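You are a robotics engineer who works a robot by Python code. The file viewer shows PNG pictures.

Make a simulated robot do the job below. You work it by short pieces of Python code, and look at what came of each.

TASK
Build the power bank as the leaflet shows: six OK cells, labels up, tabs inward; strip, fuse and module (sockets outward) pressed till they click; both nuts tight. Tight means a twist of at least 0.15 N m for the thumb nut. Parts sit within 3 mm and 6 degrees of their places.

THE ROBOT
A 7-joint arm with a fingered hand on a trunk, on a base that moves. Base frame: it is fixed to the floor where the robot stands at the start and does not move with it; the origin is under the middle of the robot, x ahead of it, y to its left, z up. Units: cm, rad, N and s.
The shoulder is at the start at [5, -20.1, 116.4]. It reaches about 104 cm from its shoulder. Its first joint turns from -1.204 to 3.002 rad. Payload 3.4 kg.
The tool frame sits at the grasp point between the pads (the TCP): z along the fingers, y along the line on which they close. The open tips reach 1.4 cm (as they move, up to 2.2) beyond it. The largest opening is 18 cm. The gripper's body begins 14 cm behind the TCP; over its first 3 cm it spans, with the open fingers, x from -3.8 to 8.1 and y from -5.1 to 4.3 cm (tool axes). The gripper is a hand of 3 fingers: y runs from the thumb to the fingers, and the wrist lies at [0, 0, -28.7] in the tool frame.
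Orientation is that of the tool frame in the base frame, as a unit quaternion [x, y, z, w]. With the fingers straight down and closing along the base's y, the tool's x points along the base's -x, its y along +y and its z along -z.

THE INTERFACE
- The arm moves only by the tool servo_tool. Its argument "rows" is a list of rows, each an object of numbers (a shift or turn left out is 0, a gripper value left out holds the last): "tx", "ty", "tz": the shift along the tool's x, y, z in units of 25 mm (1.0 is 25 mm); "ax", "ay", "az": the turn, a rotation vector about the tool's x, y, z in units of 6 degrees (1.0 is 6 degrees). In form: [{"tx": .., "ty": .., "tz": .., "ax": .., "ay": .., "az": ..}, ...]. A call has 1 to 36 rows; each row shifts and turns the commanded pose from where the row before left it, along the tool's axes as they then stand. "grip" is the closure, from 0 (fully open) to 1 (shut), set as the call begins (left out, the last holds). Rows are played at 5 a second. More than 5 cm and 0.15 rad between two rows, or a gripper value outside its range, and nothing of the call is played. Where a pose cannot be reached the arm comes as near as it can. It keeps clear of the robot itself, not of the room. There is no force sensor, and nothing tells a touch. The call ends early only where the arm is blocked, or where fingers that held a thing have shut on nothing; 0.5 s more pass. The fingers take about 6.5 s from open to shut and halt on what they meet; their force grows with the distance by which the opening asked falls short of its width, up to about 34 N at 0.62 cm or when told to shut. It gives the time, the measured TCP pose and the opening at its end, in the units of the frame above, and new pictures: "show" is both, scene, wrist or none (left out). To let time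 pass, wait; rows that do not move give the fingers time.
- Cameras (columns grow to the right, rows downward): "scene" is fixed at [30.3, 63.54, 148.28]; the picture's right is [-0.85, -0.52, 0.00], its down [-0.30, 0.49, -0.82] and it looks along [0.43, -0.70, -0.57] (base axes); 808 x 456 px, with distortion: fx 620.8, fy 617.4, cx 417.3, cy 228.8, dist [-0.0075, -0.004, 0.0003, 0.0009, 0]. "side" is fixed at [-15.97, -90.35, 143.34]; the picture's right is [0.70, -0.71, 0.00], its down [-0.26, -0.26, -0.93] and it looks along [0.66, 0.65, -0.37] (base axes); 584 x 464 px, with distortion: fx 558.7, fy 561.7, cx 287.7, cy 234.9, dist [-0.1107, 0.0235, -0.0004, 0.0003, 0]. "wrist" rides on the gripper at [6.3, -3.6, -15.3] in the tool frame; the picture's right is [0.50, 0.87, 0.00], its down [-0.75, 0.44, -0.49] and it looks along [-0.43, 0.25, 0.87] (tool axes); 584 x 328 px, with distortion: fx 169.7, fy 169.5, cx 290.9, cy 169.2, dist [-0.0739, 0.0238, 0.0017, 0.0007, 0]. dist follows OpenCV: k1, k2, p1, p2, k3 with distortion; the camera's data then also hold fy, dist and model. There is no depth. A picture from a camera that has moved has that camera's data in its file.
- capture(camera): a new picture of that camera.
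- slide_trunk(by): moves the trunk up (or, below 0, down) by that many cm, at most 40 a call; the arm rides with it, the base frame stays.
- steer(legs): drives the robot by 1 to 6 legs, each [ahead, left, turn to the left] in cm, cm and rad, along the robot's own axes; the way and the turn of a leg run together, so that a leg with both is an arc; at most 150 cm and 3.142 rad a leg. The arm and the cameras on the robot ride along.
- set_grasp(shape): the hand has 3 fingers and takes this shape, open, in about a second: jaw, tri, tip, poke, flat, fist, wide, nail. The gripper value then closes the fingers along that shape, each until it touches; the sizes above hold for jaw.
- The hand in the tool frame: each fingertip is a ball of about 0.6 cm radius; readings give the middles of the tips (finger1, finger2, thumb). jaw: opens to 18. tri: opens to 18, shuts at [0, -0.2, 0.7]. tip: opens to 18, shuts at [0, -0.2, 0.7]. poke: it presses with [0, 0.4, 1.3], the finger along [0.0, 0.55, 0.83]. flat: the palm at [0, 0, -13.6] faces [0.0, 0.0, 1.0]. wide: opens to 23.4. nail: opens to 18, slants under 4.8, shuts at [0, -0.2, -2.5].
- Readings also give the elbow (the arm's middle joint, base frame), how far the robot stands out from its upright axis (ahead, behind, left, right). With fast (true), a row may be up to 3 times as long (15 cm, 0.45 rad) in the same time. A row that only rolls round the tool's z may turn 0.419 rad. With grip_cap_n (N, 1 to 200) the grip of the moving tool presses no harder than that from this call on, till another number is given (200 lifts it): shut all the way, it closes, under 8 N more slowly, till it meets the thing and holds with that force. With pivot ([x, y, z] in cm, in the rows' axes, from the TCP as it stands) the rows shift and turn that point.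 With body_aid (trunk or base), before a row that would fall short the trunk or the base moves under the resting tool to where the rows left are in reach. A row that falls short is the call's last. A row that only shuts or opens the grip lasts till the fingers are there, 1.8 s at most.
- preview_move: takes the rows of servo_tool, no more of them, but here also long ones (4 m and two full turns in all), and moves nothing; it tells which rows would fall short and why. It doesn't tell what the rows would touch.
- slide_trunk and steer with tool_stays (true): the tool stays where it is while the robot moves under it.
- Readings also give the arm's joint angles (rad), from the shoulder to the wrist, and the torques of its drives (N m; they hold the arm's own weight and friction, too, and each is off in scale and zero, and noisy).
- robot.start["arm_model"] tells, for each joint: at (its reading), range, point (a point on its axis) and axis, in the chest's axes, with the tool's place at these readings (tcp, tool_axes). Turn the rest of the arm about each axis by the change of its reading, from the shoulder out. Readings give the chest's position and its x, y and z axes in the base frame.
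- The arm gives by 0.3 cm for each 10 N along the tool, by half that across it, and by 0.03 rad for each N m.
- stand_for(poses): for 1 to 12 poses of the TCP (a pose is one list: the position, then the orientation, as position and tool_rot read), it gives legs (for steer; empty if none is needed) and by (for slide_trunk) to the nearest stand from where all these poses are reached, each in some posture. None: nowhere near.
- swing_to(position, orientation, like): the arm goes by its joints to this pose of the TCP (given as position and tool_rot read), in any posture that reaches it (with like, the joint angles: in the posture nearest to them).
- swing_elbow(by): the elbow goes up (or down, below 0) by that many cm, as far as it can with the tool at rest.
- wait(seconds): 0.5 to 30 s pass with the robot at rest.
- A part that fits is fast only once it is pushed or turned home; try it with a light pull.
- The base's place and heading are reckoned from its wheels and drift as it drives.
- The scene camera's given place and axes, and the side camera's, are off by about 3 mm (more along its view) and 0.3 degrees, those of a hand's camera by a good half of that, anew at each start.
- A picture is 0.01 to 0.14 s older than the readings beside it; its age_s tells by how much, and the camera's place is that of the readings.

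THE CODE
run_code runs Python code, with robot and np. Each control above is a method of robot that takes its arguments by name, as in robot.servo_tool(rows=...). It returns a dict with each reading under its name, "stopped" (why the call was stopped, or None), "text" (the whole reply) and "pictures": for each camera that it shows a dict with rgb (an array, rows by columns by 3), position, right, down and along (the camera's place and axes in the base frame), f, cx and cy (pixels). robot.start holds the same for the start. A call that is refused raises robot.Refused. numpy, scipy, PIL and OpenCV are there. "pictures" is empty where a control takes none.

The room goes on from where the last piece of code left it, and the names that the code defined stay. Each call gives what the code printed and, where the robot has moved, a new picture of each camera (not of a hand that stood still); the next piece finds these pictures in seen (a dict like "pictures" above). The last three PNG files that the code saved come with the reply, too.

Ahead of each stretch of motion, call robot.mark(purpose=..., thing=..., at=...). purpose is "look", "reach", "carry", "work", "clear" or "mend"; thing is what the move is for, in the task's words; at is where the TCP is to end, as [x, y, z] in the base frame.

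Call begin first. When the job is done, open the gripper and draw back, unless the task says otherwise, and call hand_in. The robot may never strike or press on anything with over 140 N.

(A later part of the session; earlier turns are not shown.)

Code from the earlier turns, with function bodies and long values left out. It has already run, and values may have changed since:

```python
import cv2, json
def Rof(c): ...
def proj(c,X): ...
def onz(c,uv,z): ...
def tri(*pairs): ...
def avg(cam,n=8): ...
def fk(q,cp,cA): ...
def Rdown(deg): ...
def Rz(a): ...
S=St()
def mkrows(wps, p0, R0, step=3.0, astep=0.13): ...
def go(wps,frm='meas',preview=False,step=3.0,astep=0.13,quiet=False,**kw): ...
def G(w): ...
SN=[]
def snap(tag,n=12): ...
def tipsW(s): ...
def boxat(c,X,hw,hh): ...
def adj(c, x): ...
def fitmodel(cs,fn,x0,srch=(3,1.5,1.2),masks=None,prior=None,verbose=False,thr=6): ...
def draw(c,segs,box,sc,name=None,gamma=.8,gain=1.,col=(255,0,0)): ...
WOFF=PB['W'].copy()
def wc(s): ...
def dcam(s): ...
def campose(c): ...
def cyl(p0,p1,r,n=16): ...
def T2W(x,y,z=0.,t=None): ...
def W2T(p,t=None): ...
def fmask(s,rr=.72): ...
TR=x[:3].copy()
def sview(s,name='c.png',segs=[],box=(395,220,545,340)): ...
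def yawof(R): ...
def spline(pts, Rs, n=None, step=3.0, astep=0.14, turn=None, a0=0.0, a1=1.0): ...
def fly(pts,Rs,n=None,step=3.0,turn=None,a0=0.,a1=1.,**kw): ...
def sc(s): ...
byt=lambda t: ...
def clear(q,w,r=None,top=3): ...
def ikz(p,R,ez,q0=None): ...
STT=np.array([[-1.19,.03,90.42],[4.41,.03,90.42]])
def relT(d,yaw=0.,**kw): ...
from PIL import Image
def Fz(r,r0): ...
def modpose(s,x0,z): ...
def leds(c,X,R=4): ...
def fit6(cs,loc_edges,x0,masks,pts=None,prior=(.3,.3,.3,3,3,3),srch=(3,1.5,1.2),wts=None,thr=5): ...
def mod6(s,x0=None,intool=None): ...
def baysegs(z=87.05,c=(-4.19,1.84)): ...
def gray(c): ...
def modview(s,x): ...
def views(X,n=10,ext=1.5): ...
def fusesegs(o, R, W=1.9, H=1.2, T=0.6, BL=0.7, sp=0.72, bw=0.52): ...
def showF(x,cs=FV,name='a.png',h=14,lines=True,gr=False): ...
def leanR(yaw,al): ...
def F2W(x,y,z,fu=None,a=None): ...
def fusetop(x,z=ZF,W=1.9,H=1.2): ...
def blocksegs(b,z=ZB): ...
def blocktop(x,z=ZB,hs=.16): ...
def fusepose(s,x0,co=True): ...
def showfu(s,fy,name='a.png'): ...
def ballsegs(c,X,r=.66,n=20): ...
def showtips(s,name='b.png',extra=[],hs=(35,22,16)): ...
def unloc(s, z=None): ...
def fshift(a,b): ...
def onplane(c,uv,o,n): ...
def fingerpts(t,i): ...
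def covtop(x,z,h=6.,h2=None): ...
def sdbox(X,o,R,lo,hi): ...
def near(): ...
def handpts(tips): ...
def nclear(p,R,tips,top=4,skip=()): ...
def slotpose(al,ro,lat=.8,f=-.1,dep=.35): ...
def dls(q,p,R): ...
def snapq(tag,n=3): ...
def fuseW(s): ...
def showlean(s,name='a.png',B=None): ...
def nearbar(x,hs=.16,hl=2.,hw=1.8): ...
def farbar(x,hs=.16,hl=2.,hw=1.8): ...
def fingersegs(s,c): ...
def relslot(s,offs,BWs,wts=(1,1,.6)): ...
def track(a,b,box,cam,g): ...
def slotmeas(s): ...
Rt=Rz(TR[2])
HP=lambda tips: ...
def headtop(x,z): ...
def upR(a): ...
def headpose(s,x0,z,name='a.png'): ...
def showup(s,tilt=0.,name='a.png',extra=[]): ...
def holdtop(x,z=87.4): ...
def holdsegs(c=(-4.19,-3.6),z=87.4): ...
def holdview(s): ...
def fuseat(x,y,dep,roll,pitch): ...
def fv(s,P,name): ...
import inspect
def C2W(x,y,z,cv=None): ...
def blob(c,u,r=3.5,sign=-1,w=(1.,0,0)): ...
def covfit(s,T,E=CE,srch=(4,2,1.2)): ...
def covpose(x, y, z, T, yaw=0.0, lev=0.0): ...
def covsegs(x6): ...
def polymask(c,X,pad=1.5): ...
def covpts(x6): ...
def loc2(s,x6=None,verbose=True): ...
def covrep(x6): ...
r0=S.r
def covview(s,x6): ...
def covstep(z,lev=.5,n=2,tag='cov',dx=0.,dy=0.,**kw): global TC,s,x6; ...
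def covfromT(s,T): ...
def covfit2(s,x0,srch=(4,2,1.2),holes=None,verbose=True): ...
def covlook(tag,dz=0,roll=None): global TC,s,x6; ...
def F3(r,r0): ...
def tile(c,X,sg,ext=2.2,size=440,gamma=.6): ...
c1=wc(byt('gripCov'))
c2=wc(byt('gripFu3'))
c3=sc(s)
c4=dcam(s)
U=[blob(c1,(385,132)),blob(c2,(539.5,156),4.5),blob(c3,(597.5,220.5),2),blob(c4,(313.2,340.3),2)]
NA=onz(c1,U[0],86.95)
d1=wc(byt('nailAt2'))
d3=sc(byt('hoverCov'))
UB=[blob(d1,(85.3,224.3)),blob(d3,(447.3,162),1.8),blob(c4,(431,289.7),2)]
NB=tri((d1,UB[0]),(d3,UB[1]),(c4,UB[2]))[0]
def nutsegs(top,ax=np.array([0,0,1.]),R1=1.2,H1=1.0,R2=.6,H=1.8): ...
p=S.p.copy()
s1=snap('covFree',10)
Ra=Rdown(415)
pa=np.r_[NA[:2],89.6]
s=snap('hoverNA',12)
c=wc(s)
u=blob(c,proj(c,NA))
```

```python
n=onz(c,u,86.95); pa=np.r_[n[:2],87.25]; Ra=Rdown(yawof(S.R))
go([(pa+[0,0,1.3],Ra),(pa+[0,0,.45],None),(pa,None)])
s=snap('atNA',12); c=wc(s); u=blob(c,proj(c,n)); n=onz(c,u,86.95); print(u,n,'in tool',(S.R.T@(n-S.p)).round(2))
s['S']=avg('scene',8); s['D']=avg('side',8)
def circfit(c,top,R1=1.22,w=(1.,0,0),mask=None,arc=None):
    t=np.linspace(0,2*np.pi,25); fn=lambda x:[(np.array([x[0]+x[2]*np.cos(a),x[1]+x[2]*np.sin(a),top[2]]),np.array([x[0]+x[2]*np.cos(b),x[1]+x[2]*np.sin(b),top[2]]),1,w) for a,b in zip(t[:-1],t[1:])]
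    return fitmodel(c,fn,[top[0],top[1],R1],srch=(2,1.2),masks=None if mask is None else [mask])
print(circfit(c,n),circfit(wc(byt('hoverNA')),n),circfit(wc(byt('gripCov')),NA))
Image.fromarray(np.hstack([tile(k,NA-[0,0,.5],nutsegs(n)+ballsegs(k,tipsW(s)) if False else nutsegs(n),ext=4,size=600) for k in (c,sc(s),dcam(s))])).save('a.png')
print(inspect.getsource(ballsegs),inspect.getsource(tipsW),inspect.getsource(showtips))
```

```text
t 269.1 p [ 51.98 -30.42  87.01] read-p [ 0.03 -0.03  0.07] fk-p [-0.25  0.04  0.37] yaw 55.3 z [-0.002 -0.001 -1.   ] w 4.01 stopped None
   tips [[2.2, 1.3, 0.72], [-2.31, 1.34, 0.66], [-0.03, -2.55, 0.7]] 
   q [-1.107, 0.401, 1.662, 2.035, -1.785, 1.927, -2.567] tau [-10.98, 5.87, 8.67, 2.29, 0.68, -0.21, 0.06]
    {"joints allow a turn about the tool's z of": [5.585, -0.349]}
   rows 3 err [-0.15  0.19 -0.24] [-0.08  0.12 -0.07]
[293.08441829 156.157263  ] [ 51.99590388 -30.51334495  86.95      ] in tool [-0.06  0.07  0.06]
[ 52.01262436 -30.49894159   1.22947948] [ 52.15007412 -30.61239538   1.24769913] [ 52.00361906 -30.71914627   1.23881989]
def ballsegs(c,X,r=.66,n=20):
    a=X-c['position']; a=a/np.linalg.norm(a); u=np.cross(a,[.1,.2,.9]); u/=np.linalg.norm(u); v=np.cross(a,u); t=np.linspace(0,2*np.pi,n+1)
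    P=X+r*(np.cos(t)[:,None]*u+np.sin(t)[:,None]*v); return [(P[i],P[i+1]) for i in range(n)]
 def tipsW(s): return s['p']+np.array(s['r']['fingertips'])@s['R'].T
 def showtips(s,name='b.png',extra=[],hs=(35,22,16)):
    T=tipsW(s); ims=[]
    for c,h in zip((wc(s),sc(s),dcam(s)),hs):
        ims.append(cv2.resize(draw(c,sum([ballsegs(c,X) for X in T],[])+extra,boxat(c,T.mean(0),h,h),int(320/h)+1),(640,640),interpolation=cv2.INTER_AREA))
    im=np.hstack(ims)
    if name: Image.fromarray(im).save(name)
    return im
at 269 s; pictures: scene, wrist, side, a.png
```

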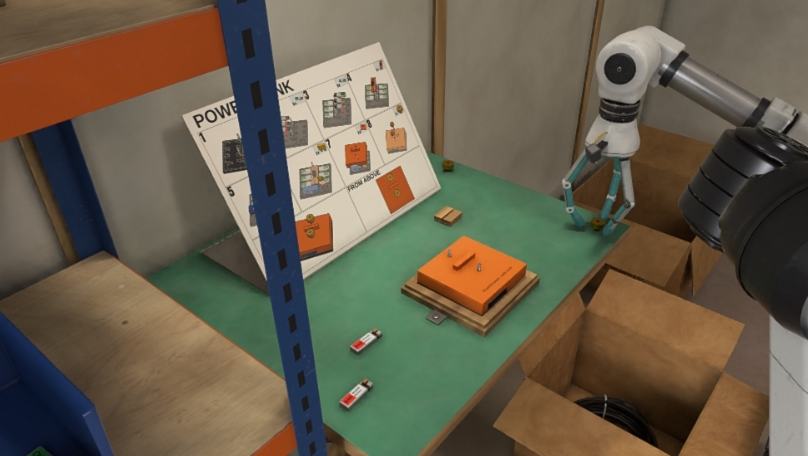

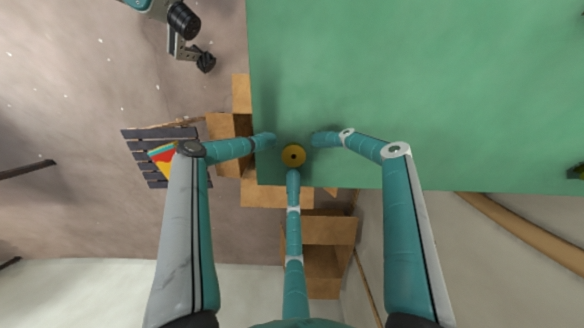

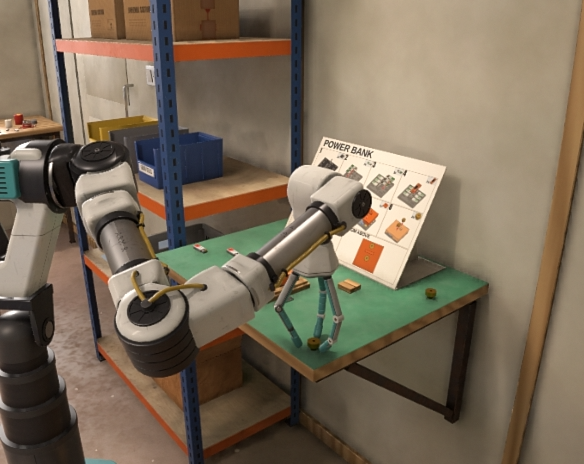

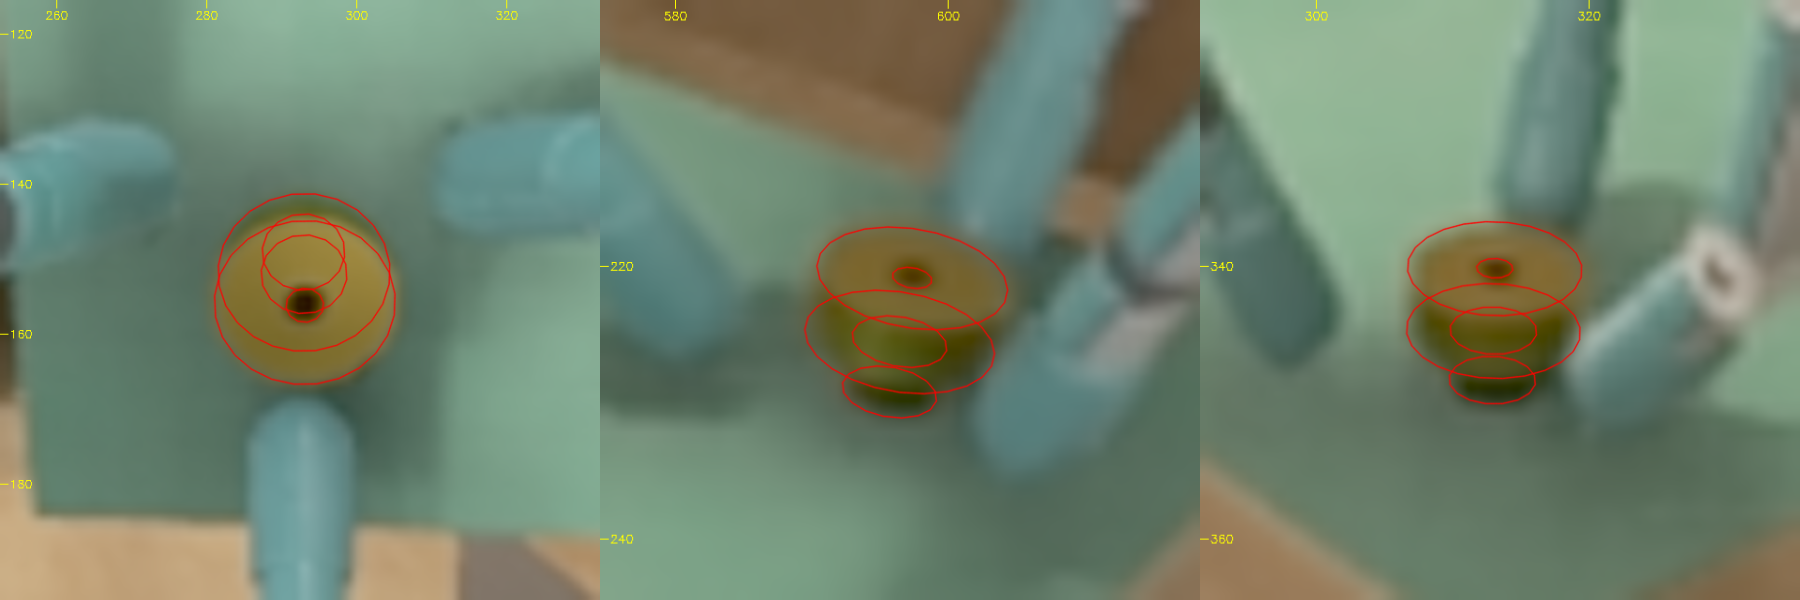

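```python
showtips(s,'b.png',nutsegs(n))
p=S.p+[0,-.03,.17]; go([(p,None),(p,None),(p,None),(p,None)],grip=G(2.0),grip_cap_n=25)
s=snap('gripNA',12); c=wc(s); u=blob(c,proj(c,n)); n=onz(c,u,86.95); print(u,n,'in tool',(S.R.T@(n-S.p)).round(2))
s['S']=avg('scene',8); s['D']=avg('side',8); showtips(s,'a.png',nutsegs(n))
Image.fromarray(np.hstack([tile(k,NA-[0,0,.5],[],ext=3.5,size=600) for k in (c,sc(s),dcam(s))])).save('c.png')
```

```text
t 270.5 p [ 52.2  -30.48  87.22] read-p [-0.03  0.04  0.  ] fk-p [-0.3   0.06  0.33] yaw 55.2 z [-0.004 -0.001 -1.   ] w 2.39 stopped None
   tips [[1.3, 0.7, 0.63], [-1.41, 0.91, 0.63], [0.07, -1.48, 0.66]] 
   q [-1.108, 0.407, 1.665, 2.032, -1.784, 1.929, -2.566] tau [-11.25, 4.9, 8.72, 2.06, 0.65, -0.1, -0.03]
    {"joints allow a turn about the tool's z of": [5.585, -0.349]}
   rows 4 err [ 0.23 -0.03  0.04] [ 0.04  0.1  -0.13]
[292.6171795  155.15905984] [ 52.17972446 -30.55445902  86.95      ] in tool [-0.07  0.02  0.27]
at 270 s; pictures: scene, wrist, side, b.png, a.png, c.png
```

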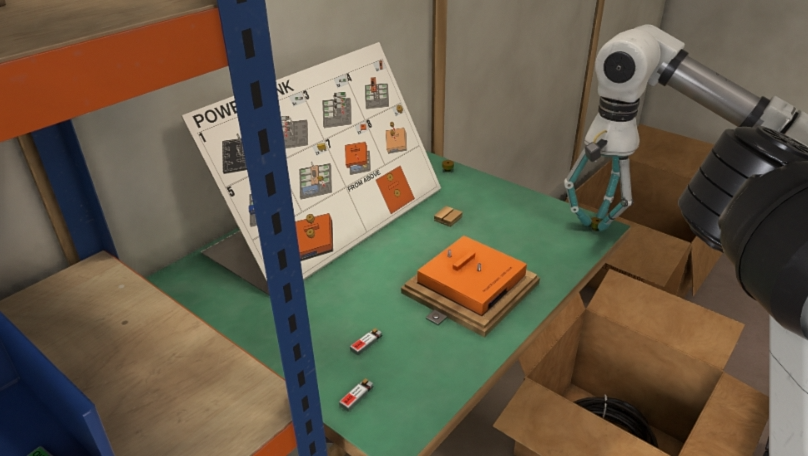

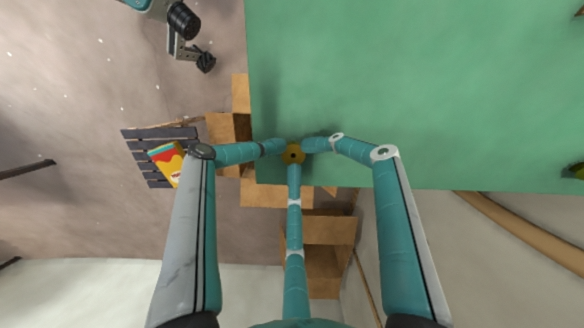

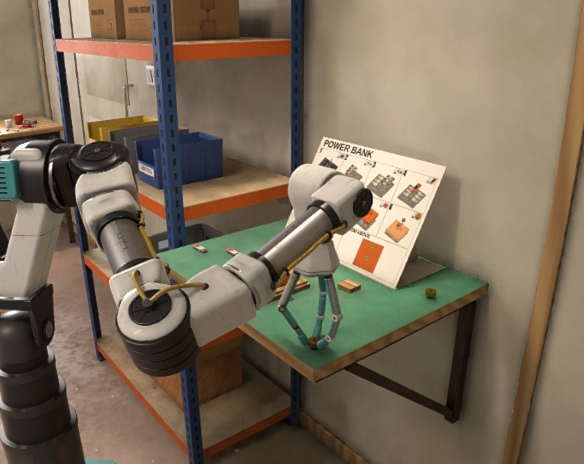

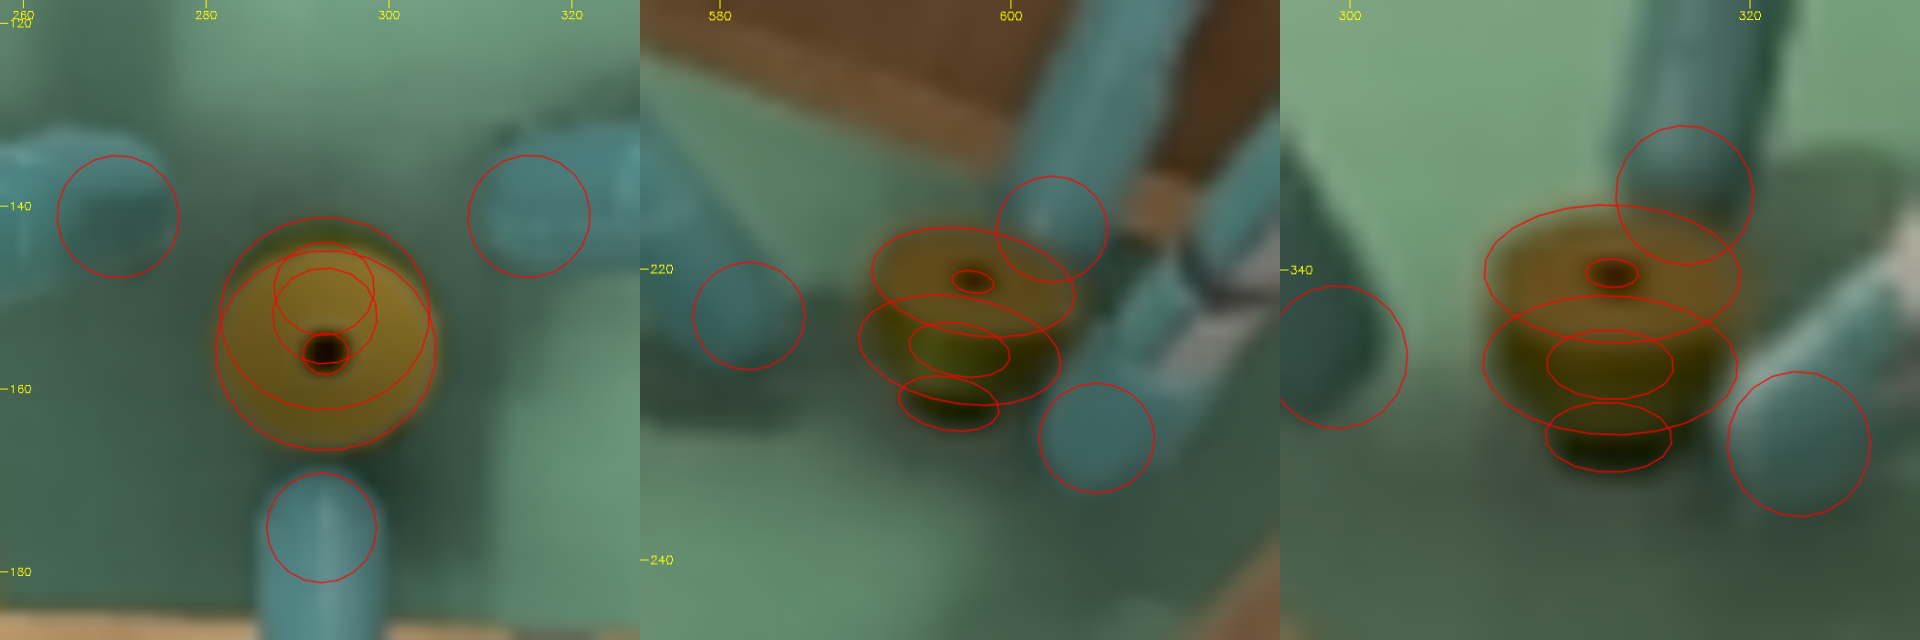

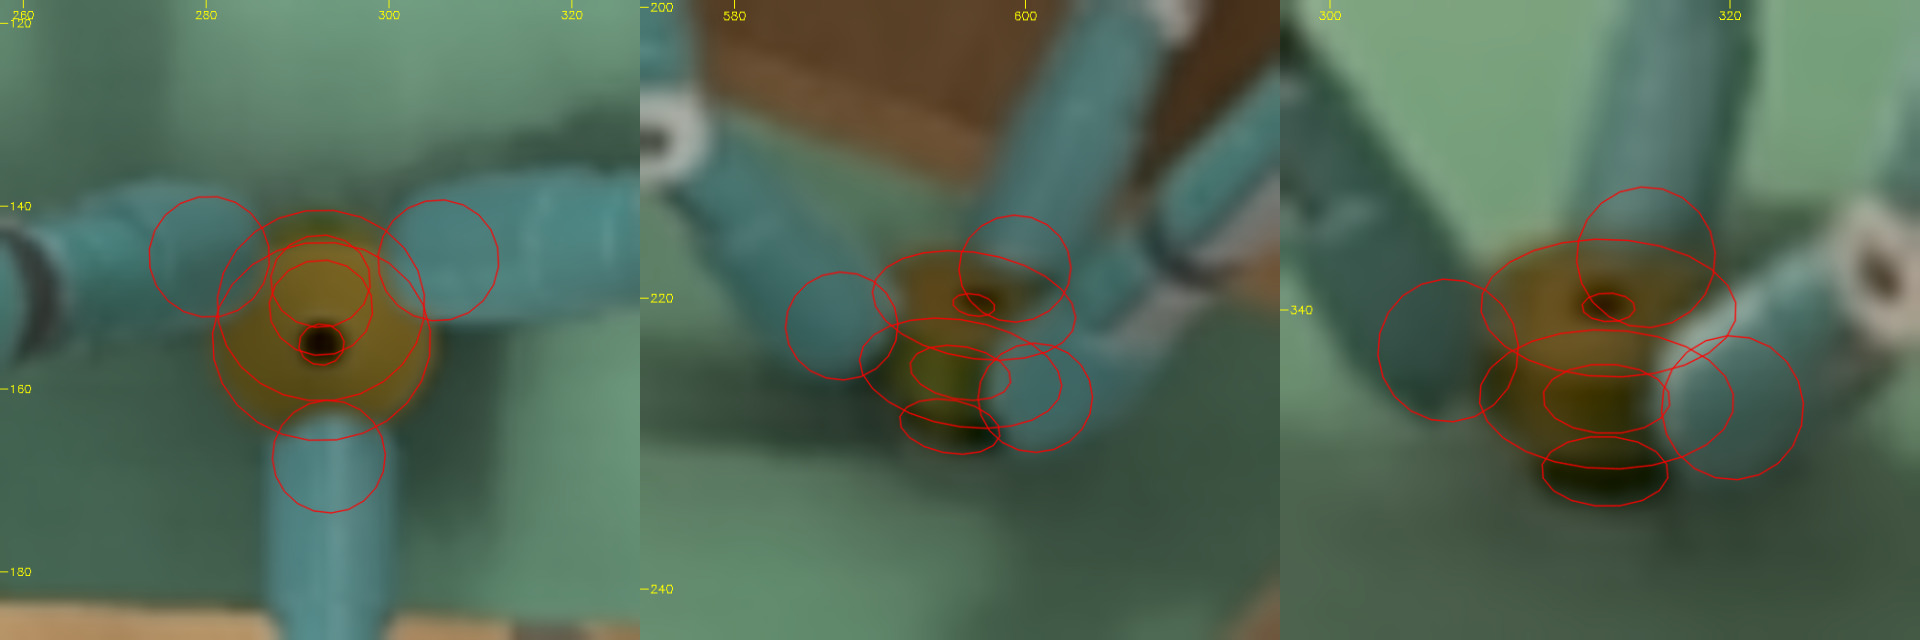

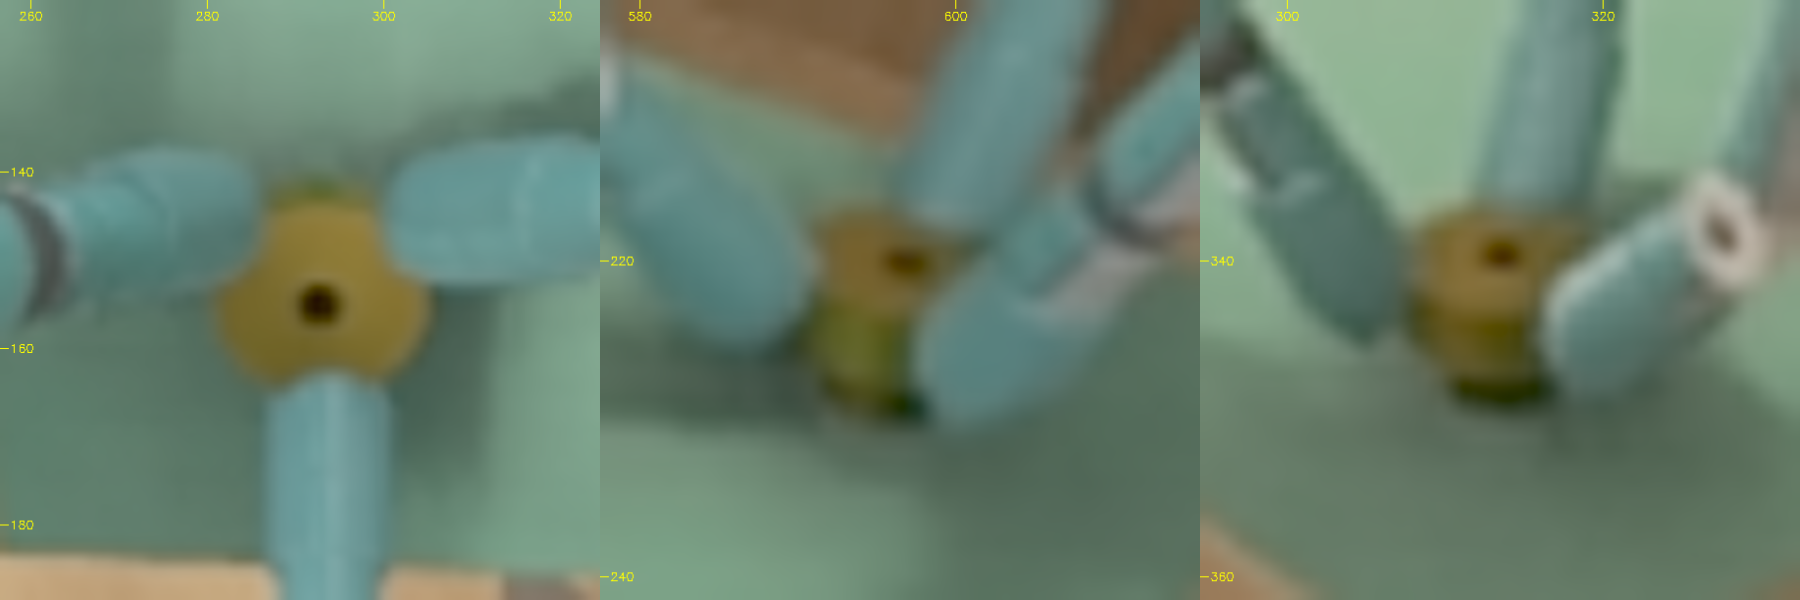

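```python
ST=T2W(-1.19,.02,90.42); Rn=Rdown(455); ph=ST+[0,0,2.8]
robot.mark(purpose='carry',thing='thumb nut',at=[float(v) for v in ST+[0,0,1.8]])
wp=spline([S.p+[0,0,5.5],S.p+[2.5,7,8.2],ph+[-.3,-.8,2.2],ph],Rn,n=17)
print([W2T(w[0]).round(1).tolist() for w in wp])
go(wp,astep=.149)
s=snap('hoverSA',14); s['S']=avg('scene',12); s['D']=avg('side',8); c=wc(s); u=blob(c,(292.6,155.2)); print(u)
Image.fromarray(np.hstack([tile(k,ST+[0,0,.7],[],ext=3.5,size=600) for k in (c,sc(s),dcam(s))])).save('a.png')
```

```text
[[-7.9, -27.1, 88.4], [-7.8, -26.9, 89.8], [-7.7, -26.4, 91.4], [-7.5, -25.3, 93.0], [-7.1, -23.5, 94.1], [-6.6, -21.4, 94.7], [-6.0, -19.1, 95.0], [-5.4, -16.8, 95.2], [-4.8, -14.4, 95.3], [-4.2, -12.1, 95.4], [-3.7, -9.8, 95.4], [-3.1, -7.6, 95.4], [-2.6, -5.5, 95.2], [-2.1, -3.6, 95.0], [-1.7, -2.0, 94.6], [-1.4, -0.7, 94.1], [-1.2, 0.0, 93.2]]
t 272.1 p [ 53.29 -27.87  93.53] read-p [-0.13  0.1  -0.08] fk-p [-0.56  0.14  0.33] yaw 65.6 z [ 0.003  0.002 -1.   ] w 2.38 stopped None
   tips [[1.17, 0.72, 0.61], [-1.53, 0.74, 0.73], [0.07, -1.48, 0.66]] 
   q [-1.166, 0.503, 1.794, 2.063, -1.648, 2.016, -2.613] tau [-10.86, 4.99, 8.36, 1.04, 0.61, -0.17, -0.07]
    {'out of reach, approached as far as the arm can': 'row 5 (row 5: joint 1, 6 at its end (1 is at the shoulder); short by 1.1 cm and 0.017 rad)', "joints allow a turn about the tool's z of": [5.585, -0.349]}
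   rows 17 err [ -8.8  -23.61   0.31] [  0.13  -0.16 -29.45]
[292.35173799 155.23392971]
at 272 s; pictures: scene, wrist, side, a.png
```

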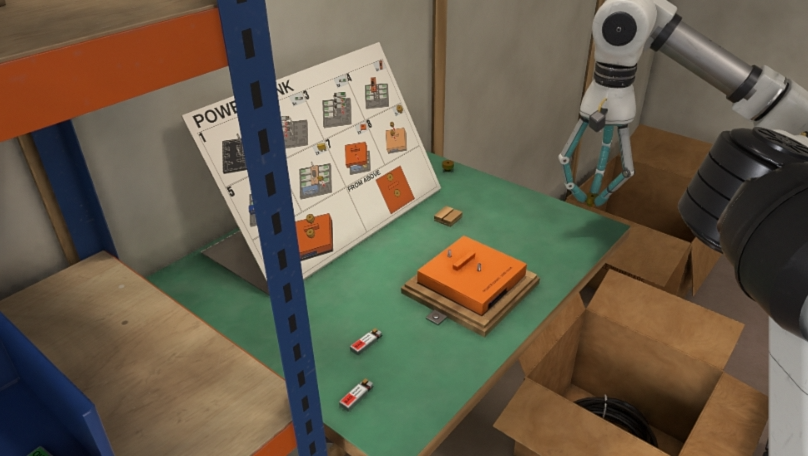

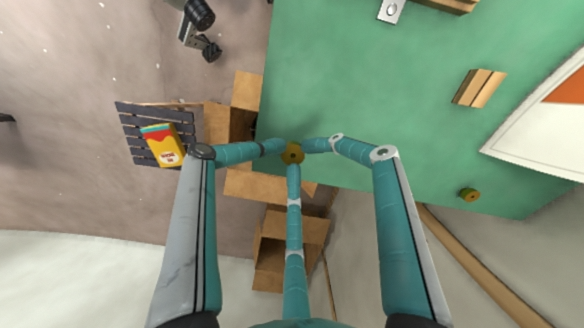

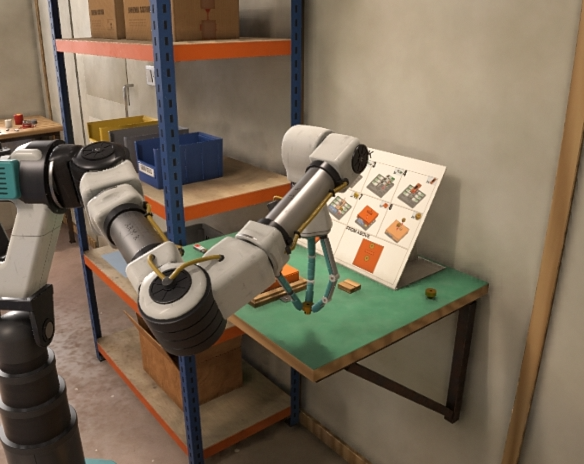

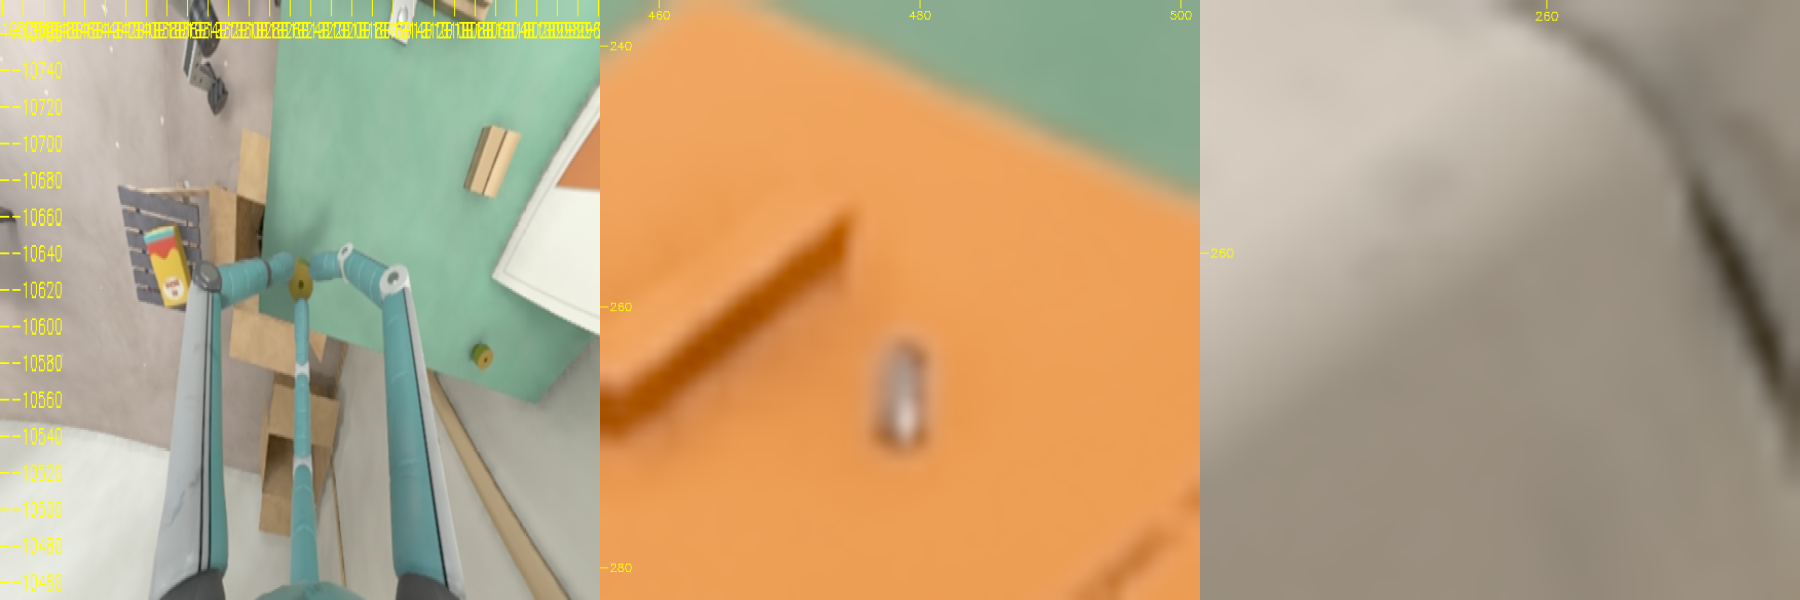

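```python
wp=spline([S.p+[3,4,-.1],ph+[-.5,-3,.4],ph],Rn,n=12)
rows=mkrows(wp,S.p,S.R,3.,.149); pv=robot.preview_move(rows=rows)['text']; print(pv)
if 'every row is in reach' in pv:
    go(wp,astep=.149)
    s=snap('hoverSA',14); s['S']=avg('scene',12); s['D']=avg('side',8); c=wc(s); u=blob(c,(292.6,155.2)); print(u)
    Image.fromarray(np.hstack([tile(k,ST+[0,0,.7],[],ext=3.5,size=600) for k in (c,sc(s),dcam(s))])).save('a.png')
```

```text
every row is in reach
fingertips at the last pose, as now bent (base frame): [[62.6, -2.8, 92.5], [63.0, -5.5, 92.4], [60.5, -4.2, 92.5]]
t 275.9 p [62.07 -4.23 93.19] read-p [0.   0.11 0.11] fk-p [-0.42  0.02  0.4 ] yaw 94.8 z [-0.001  0.001 -1.   ] w 2.35 stopped None
   tips [[1.17, 0.72, 0.61], [-1.37, 0.79, 0.53], [0.07, -1.48, 0.66]] 
   q [-0.956, 1.114, 1.412, 2.225, -1.566, 1.953, -2.283] tau [1.45, 8.58, 8.19, 0.93, 0.69, -0.16, -0.03]
    {"joints allow a turn about the tool's z of": [5.236, -0.698]}
   rows 12 err [-0.02  0.03 -0.03] [ 0.03  0.03 -0.19]
[292.0442363  155.04601169]
at 276 s; pictures: scene, wrist, side, a.png
```

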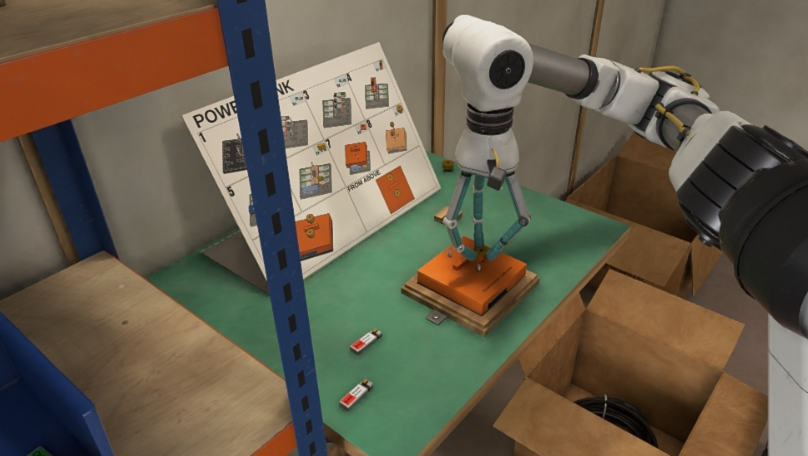

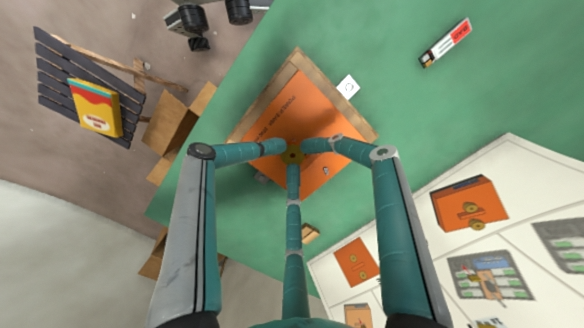

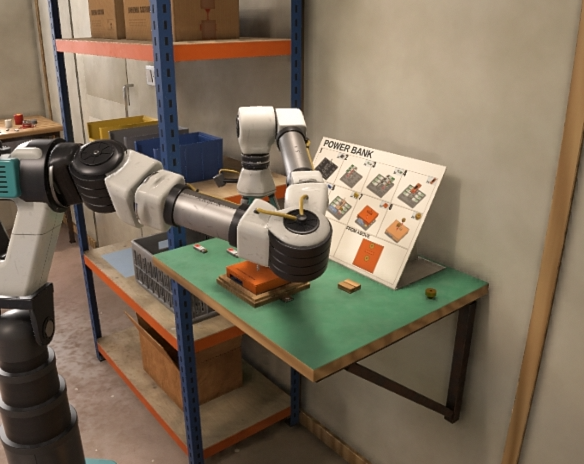

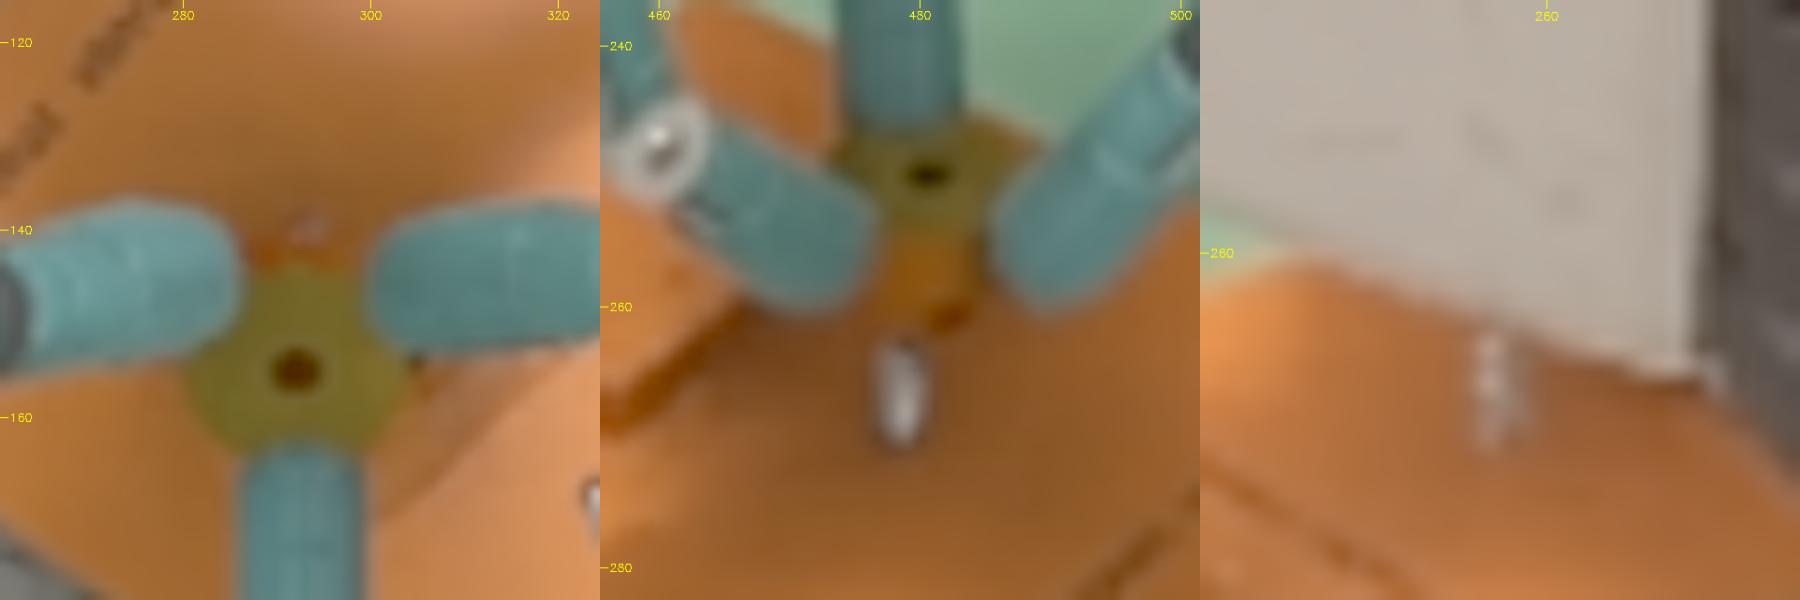

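```python
t=byt('covFree'); loc2(t); xc,_=covfit2(t,np.array([*T2W(0,0,89.25),TR[2]+np.pi,0,0]))
CP=np.array([xc[0],xc[1],xc[3]]); ZC=xc[2]
def loc3(s,verbose=True,extra=None):
    s.setdefault('W0',s['W']); c=adj(s['W0'],WOFF); m=fmask(s,.9)
    if extra is not None:
        for X in extra: m=m|polymask(c,X,2)
    fn=lambda x:[(a,b,1,(.5,0,-1.)) for a,b,p,w in covtop(x,x[3],6.,6.)]
    x=fitmodel(c,fn,[*CP,ZC],srch=(3.5,1.5,1.2),masks=[m],verbose=verbose,prior=np.array([.5,.5,20,2]))
    d={k:v for k,v in s['W0'].items() if not k.startswith('g(')}; Rr=Rz(CP[2]-x[2])
    d['position']=Rr@(d['position']-[x[0],x[1],x[3]])+[CP[0],CP[1],ZC]; d['right'],d['down'],d['along']=Rof(d)@Rr.T
    s['W']=d; s['p'],s['R']=campose(d)
    if verbose: print('cover off',(Rt.T@np.r_[x[:2]-CP[:2],x[3]-ZC]).round(3),np.degrees(x[2]-CP[2]).round(2),'tcp in tray',W2T(s['p']).round(2).tolist())
np.set_printoptions(suppress=True)
loc3(t); loc2(s); loc3(s)
c=wc(s); c2=sc(s); u=blob(c,(292.6,155.2)); u2=blob(c2,(480.6,250),2.2); X,e=tri((c,u),(c2,u2)); print('nut top',W2T(X).round(2),e,'in tool',(s['R'].T@(X-s['p'])).round(2), 'wrist only',W2T(onz(c,u,s['p'][2]-.25)).round(2))
def stsegs(STT): return sum([cyl(T2W(*t),T2W(t[0],t[1],ZC),.24,8) for t in STT],[])
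hs=byt('hoverNA'); ims=[]
for k in (wc(t),c,sc(hs)):
    ims.append(np.vstack([tile(k,T2W(*STT[i])-[0,0,.5],stsegs(STT),ext=1.3,size=500) for i in (0,1)]))
Image.fromarray(np.hstack(ims)).save('a.png')
```

```text
n [[8, 8, 8, 5, 6, 16, 18, 19, 20]] med 0.1
nest off [ 0.123  0.198 -0.033] 0.15 tcp in tray [ 2.02 -0.18 93.28]
   n [156, 114] med 0.12
cover [-5.000e-02  3.000e-02  8.927e+01] [ 1.7287e+02 -2.8000e-01  2.0000e-02] in tool [-0.06 -2.11  3.99]
  holes in tray [[-1.25, 0.04, 89.28], [4.35, 0.01, 89.25]] yaw err -0.34
n [[19, 21, 23, 22, 19, 4, 0, 13, 4, 10, 6, 15]] med 0.1
cover off [ 0.099  0.198 -0.114] 0.14 tcp in tray [-2.76, -57.27, 110.51]
n [[7, 8, 7, 3, 6, 14, 16, 17, 20]] med 0.09
nest off [0.052 0.201 0.019] 0.04 tcp in tray [ 10.87 -55.78 111.46]
n [[14, 19, 21, 22, 19, 4, 4, 13, 0, 12, 13, 0]] med 0.13
cover off [ 0.029  0.17  -0.131] 0.28 tcp in tray [10.66, -55.8, 111.61]
nut top [-1.21 -0.26 92.91] [0.01, 0.01] in tool [56.77 -0.73 18.73] wrist only [ -6.93   5.97 111.36]
at 276 s; pictures: a.png
```

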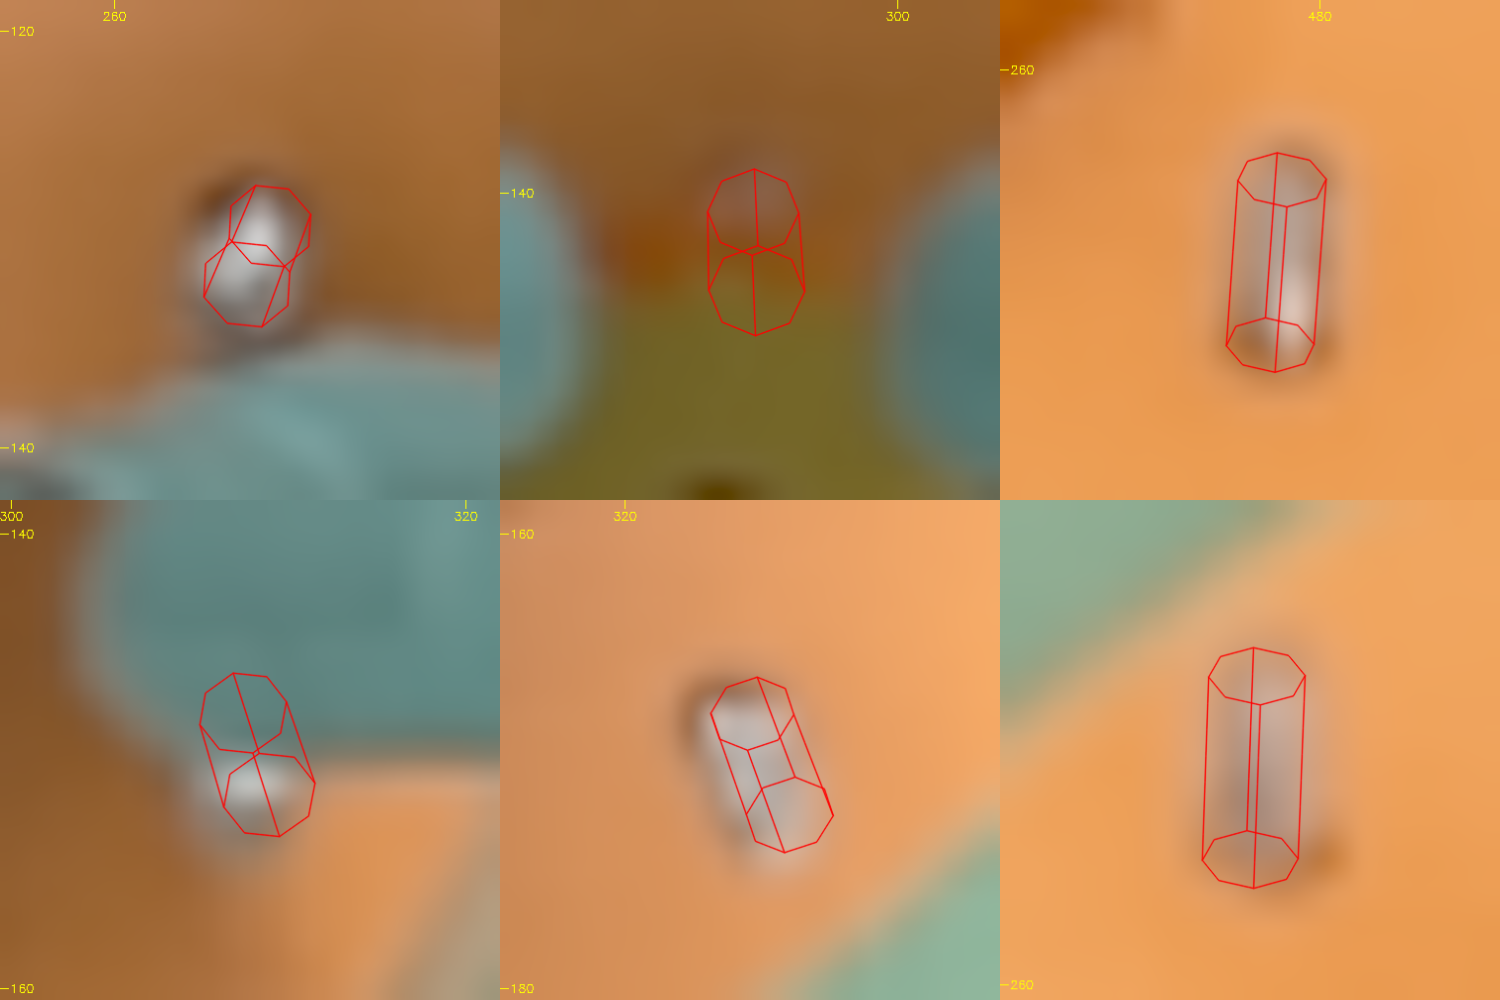

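```python
COVP=CP.copy(); g=byt('gripNA'); CP=g['R'].T@(np.array(g['W']['position'])-g['p']); print(CP,campose(g['W'])[0]-g['p'],campose(byt('hoverCov')['W'])[0]-byt('hoverCov')['p'])
import types
used=set()
def names(co):
    o=set(co.co_names)
    for k in co.co_consts:
        if isinstance(k,types.CodeType): o|=names(k)
    return o
for k,f in list(globals().items()):
    if isinstance(f,types.FunctionType) and f.__globals__ is globals(): used|={n for n in names(f.__code__) if n in globals() and not callable(globals()[n]) and not isinstance(globals()[n],types.ModuleType)}
print(sorted(used))
exec(inspect.getsource(loc3).replace('CP','COVP'))
loc3(t); loc3(s)
c=wc(s); u=blob(c,(292.6,155.2)); X,e=tri((c,u),(c2,u2)); print('nut top',W2T(X).round(2),e,'in tool',(s['R'].T@(X-s['p'])).round(2), 'wrist only',W2T(onz(c,u,s['p'][2]-.25)).round(2))
print('stud',W2T(onz(wc(t),np.array([265.6,132.0]),90.42)),W2T(onz(c,np.array([326.3,172.6]),90.42)),W2T(onz(c,np.array([293.5,140.4]),ZC)))
```

```text
[  6.3   -3.64 -15.3 ] [ 0. -0.  0.] [-0.  0. -0.]
['AM', 'BD', 'BL', 'BS', 'BT', 'BT2', 'BW', 'CD', 'CDW', 'CE', 'CE2', 'CG', 'CP', 'CR', 'CT', 'CTPL', 'CV', 'FB', 'FD', 'FT', 'FT2', 'FU', 'HL', 'HX', 'HY', 'JA', 'JP', 'LB', 'LED0', 'LF', 'LT', 'LUM', 'MHI', 'MLO', 'NS', 'OB', 'OBS', 'OFS', 'PB', 'PK', 'Q0', 'QR', 'R', 'ROW', 'RT', 'RW', 'Rt', 'S', 'SN', 'SOFF', 'STT', 'T', 'TC', 'TR', 'V', 'WB', 'WOFF', 'YC', 'YW', 'ZC', 'ZF', 'ZN', 'cp', 'fw', 'lf', 'p', 'r', 'r0', 'robot', 'roll', 's', 'tipobs', 'x', 'x6']
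n [[19, 21, 23, 22, 19, 4, 0, 13, 4, 10, 6, 15]] med 0.1
cover off [ 0.099  0.198 -0.114] 0.14 tcp in tray [2.04, -0.18, 93.36]
n [[14, 19, 21, 22, 19, 4, 4, 13, 0, 12, 13, 0]] med 0.13
cover off [ 0.029  0.17  -0.131] 0.28 tcp in tray [-1.24, -0.12, 93.33]
nut top [-1.21 -0.26 92.91] [0.01, 0.01] in tool [-0.15  0.01  0.41] wrist only [-1.27 -0.21 93.08]
stud [-1.26851081  0.01236724 90.42      ] [ 4.34970754 -0.07237812 90.42      ] [-1.23679927  0.06024268 89.27289709]
at 276 s; pictures: none, as the robot has not moved
```

```python
STU=np.array([[-1.245,.02,90.42],[4.35,-.04,90.42]])
NT=np.array([-.09,-.02,.27])
def nutlook(tag,i=0,extra=None,ns=8):
    global s
    s=snap(tag,12); s['S']=avg('scene',ns); loc3(s,extra=extra); c=wc(s); c2=sc(s)
    # the cover's outline reads 0.12 too far: bring the camera nearer along its ray
    o=T2W(0,0,ZC); v=s['W']['position']-o; s['W']['position']=o+v*(1-.12/v[2]); s['p'],s['R']=campose(s['W']); c=wc(s)
    X0=s['p']+s['R']@NT; u=blob(c,proj(c,X0)); Xw=onz(c,u,X0[2]); s['nut']=Xw
    u2=blob(c2,proj(c2,Xw),2.2); X,e=tri((c,u),(c2,u2)); s['nut2']=X
    print('tcp',W2T(s['p']).round(2),'nut wrist',W2T(Xw).round(2),u.round(2),'two views',W2T(X).round(2),e,u2.round(2),'off stud',(W2T(Xw)-STU[i]).round(2),'Fz',round(Fz(S.r,r0),1),'F',(Rt.T@F3(S.r,r0)).round(1),'tau7',S.r['joint torques'][6])
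    C=T2W(*STU[i])+[0,0,.6]
    Image.fromarray(np.vstack([np.hstack([tile(k,C,g,ext=3.,size=560) for k in (c,c2,dcam(s))]) for g in ([],nutsegs(Xw,-s['R'][:,2])+stsegs(STU))])).save('a.png')
r0=S.r
relT((-.02,.28,-.52),n=2)
nutlook('preSA')
```

```text
t 276.9 p [61.98 -3.96 92.55] read-p [-0.08  0.01  0.04] fk-p [-0.39  0.01  0.37] yaw 94.8 z [-0.004 -0.    -1.   ] w 2.31 stopped None
   tips [[1.36, 0.66, 0.62], [-1.37, 0.79, 0.53], [-0.03, -1.52, 0.62]] 
   q [-0.96, 1.114, 1.393, 2.231, -1.576, 1.936, -2.278] tau [1.79, 8.2, 8.07, 1.11, 0.74, -0.19, -0.04]
    {"joints allow a turn about the tool's z of": [5.236, -0.698]}
   rows 2 err [-0.1  -0.01 -0.12] [-0.03  0.21 -0.01]
n [[10, 19, 22, 22, 19, 2, 5, 15, 0, 12, 16, 0]] med 0.19
cover off [-0.075  0.169 -0.139] 0.3 tcp in tray [-1.26, 0.14, 92.69]
tcp [-1.22  0.1  92.57] nut wrist [-1.29  0.06 92.3 ] [291.95 154.38] two views [-1.28  0.03 92.22] [0.01, 0.01] [479.86 254.65] off stud [-0.05  0.04  1.88] Fz 0.1 F [ 0.2 -0.2  0.1] tau7 -0.04
at 277 s; pictures: scene, wrist, side, a.png
```

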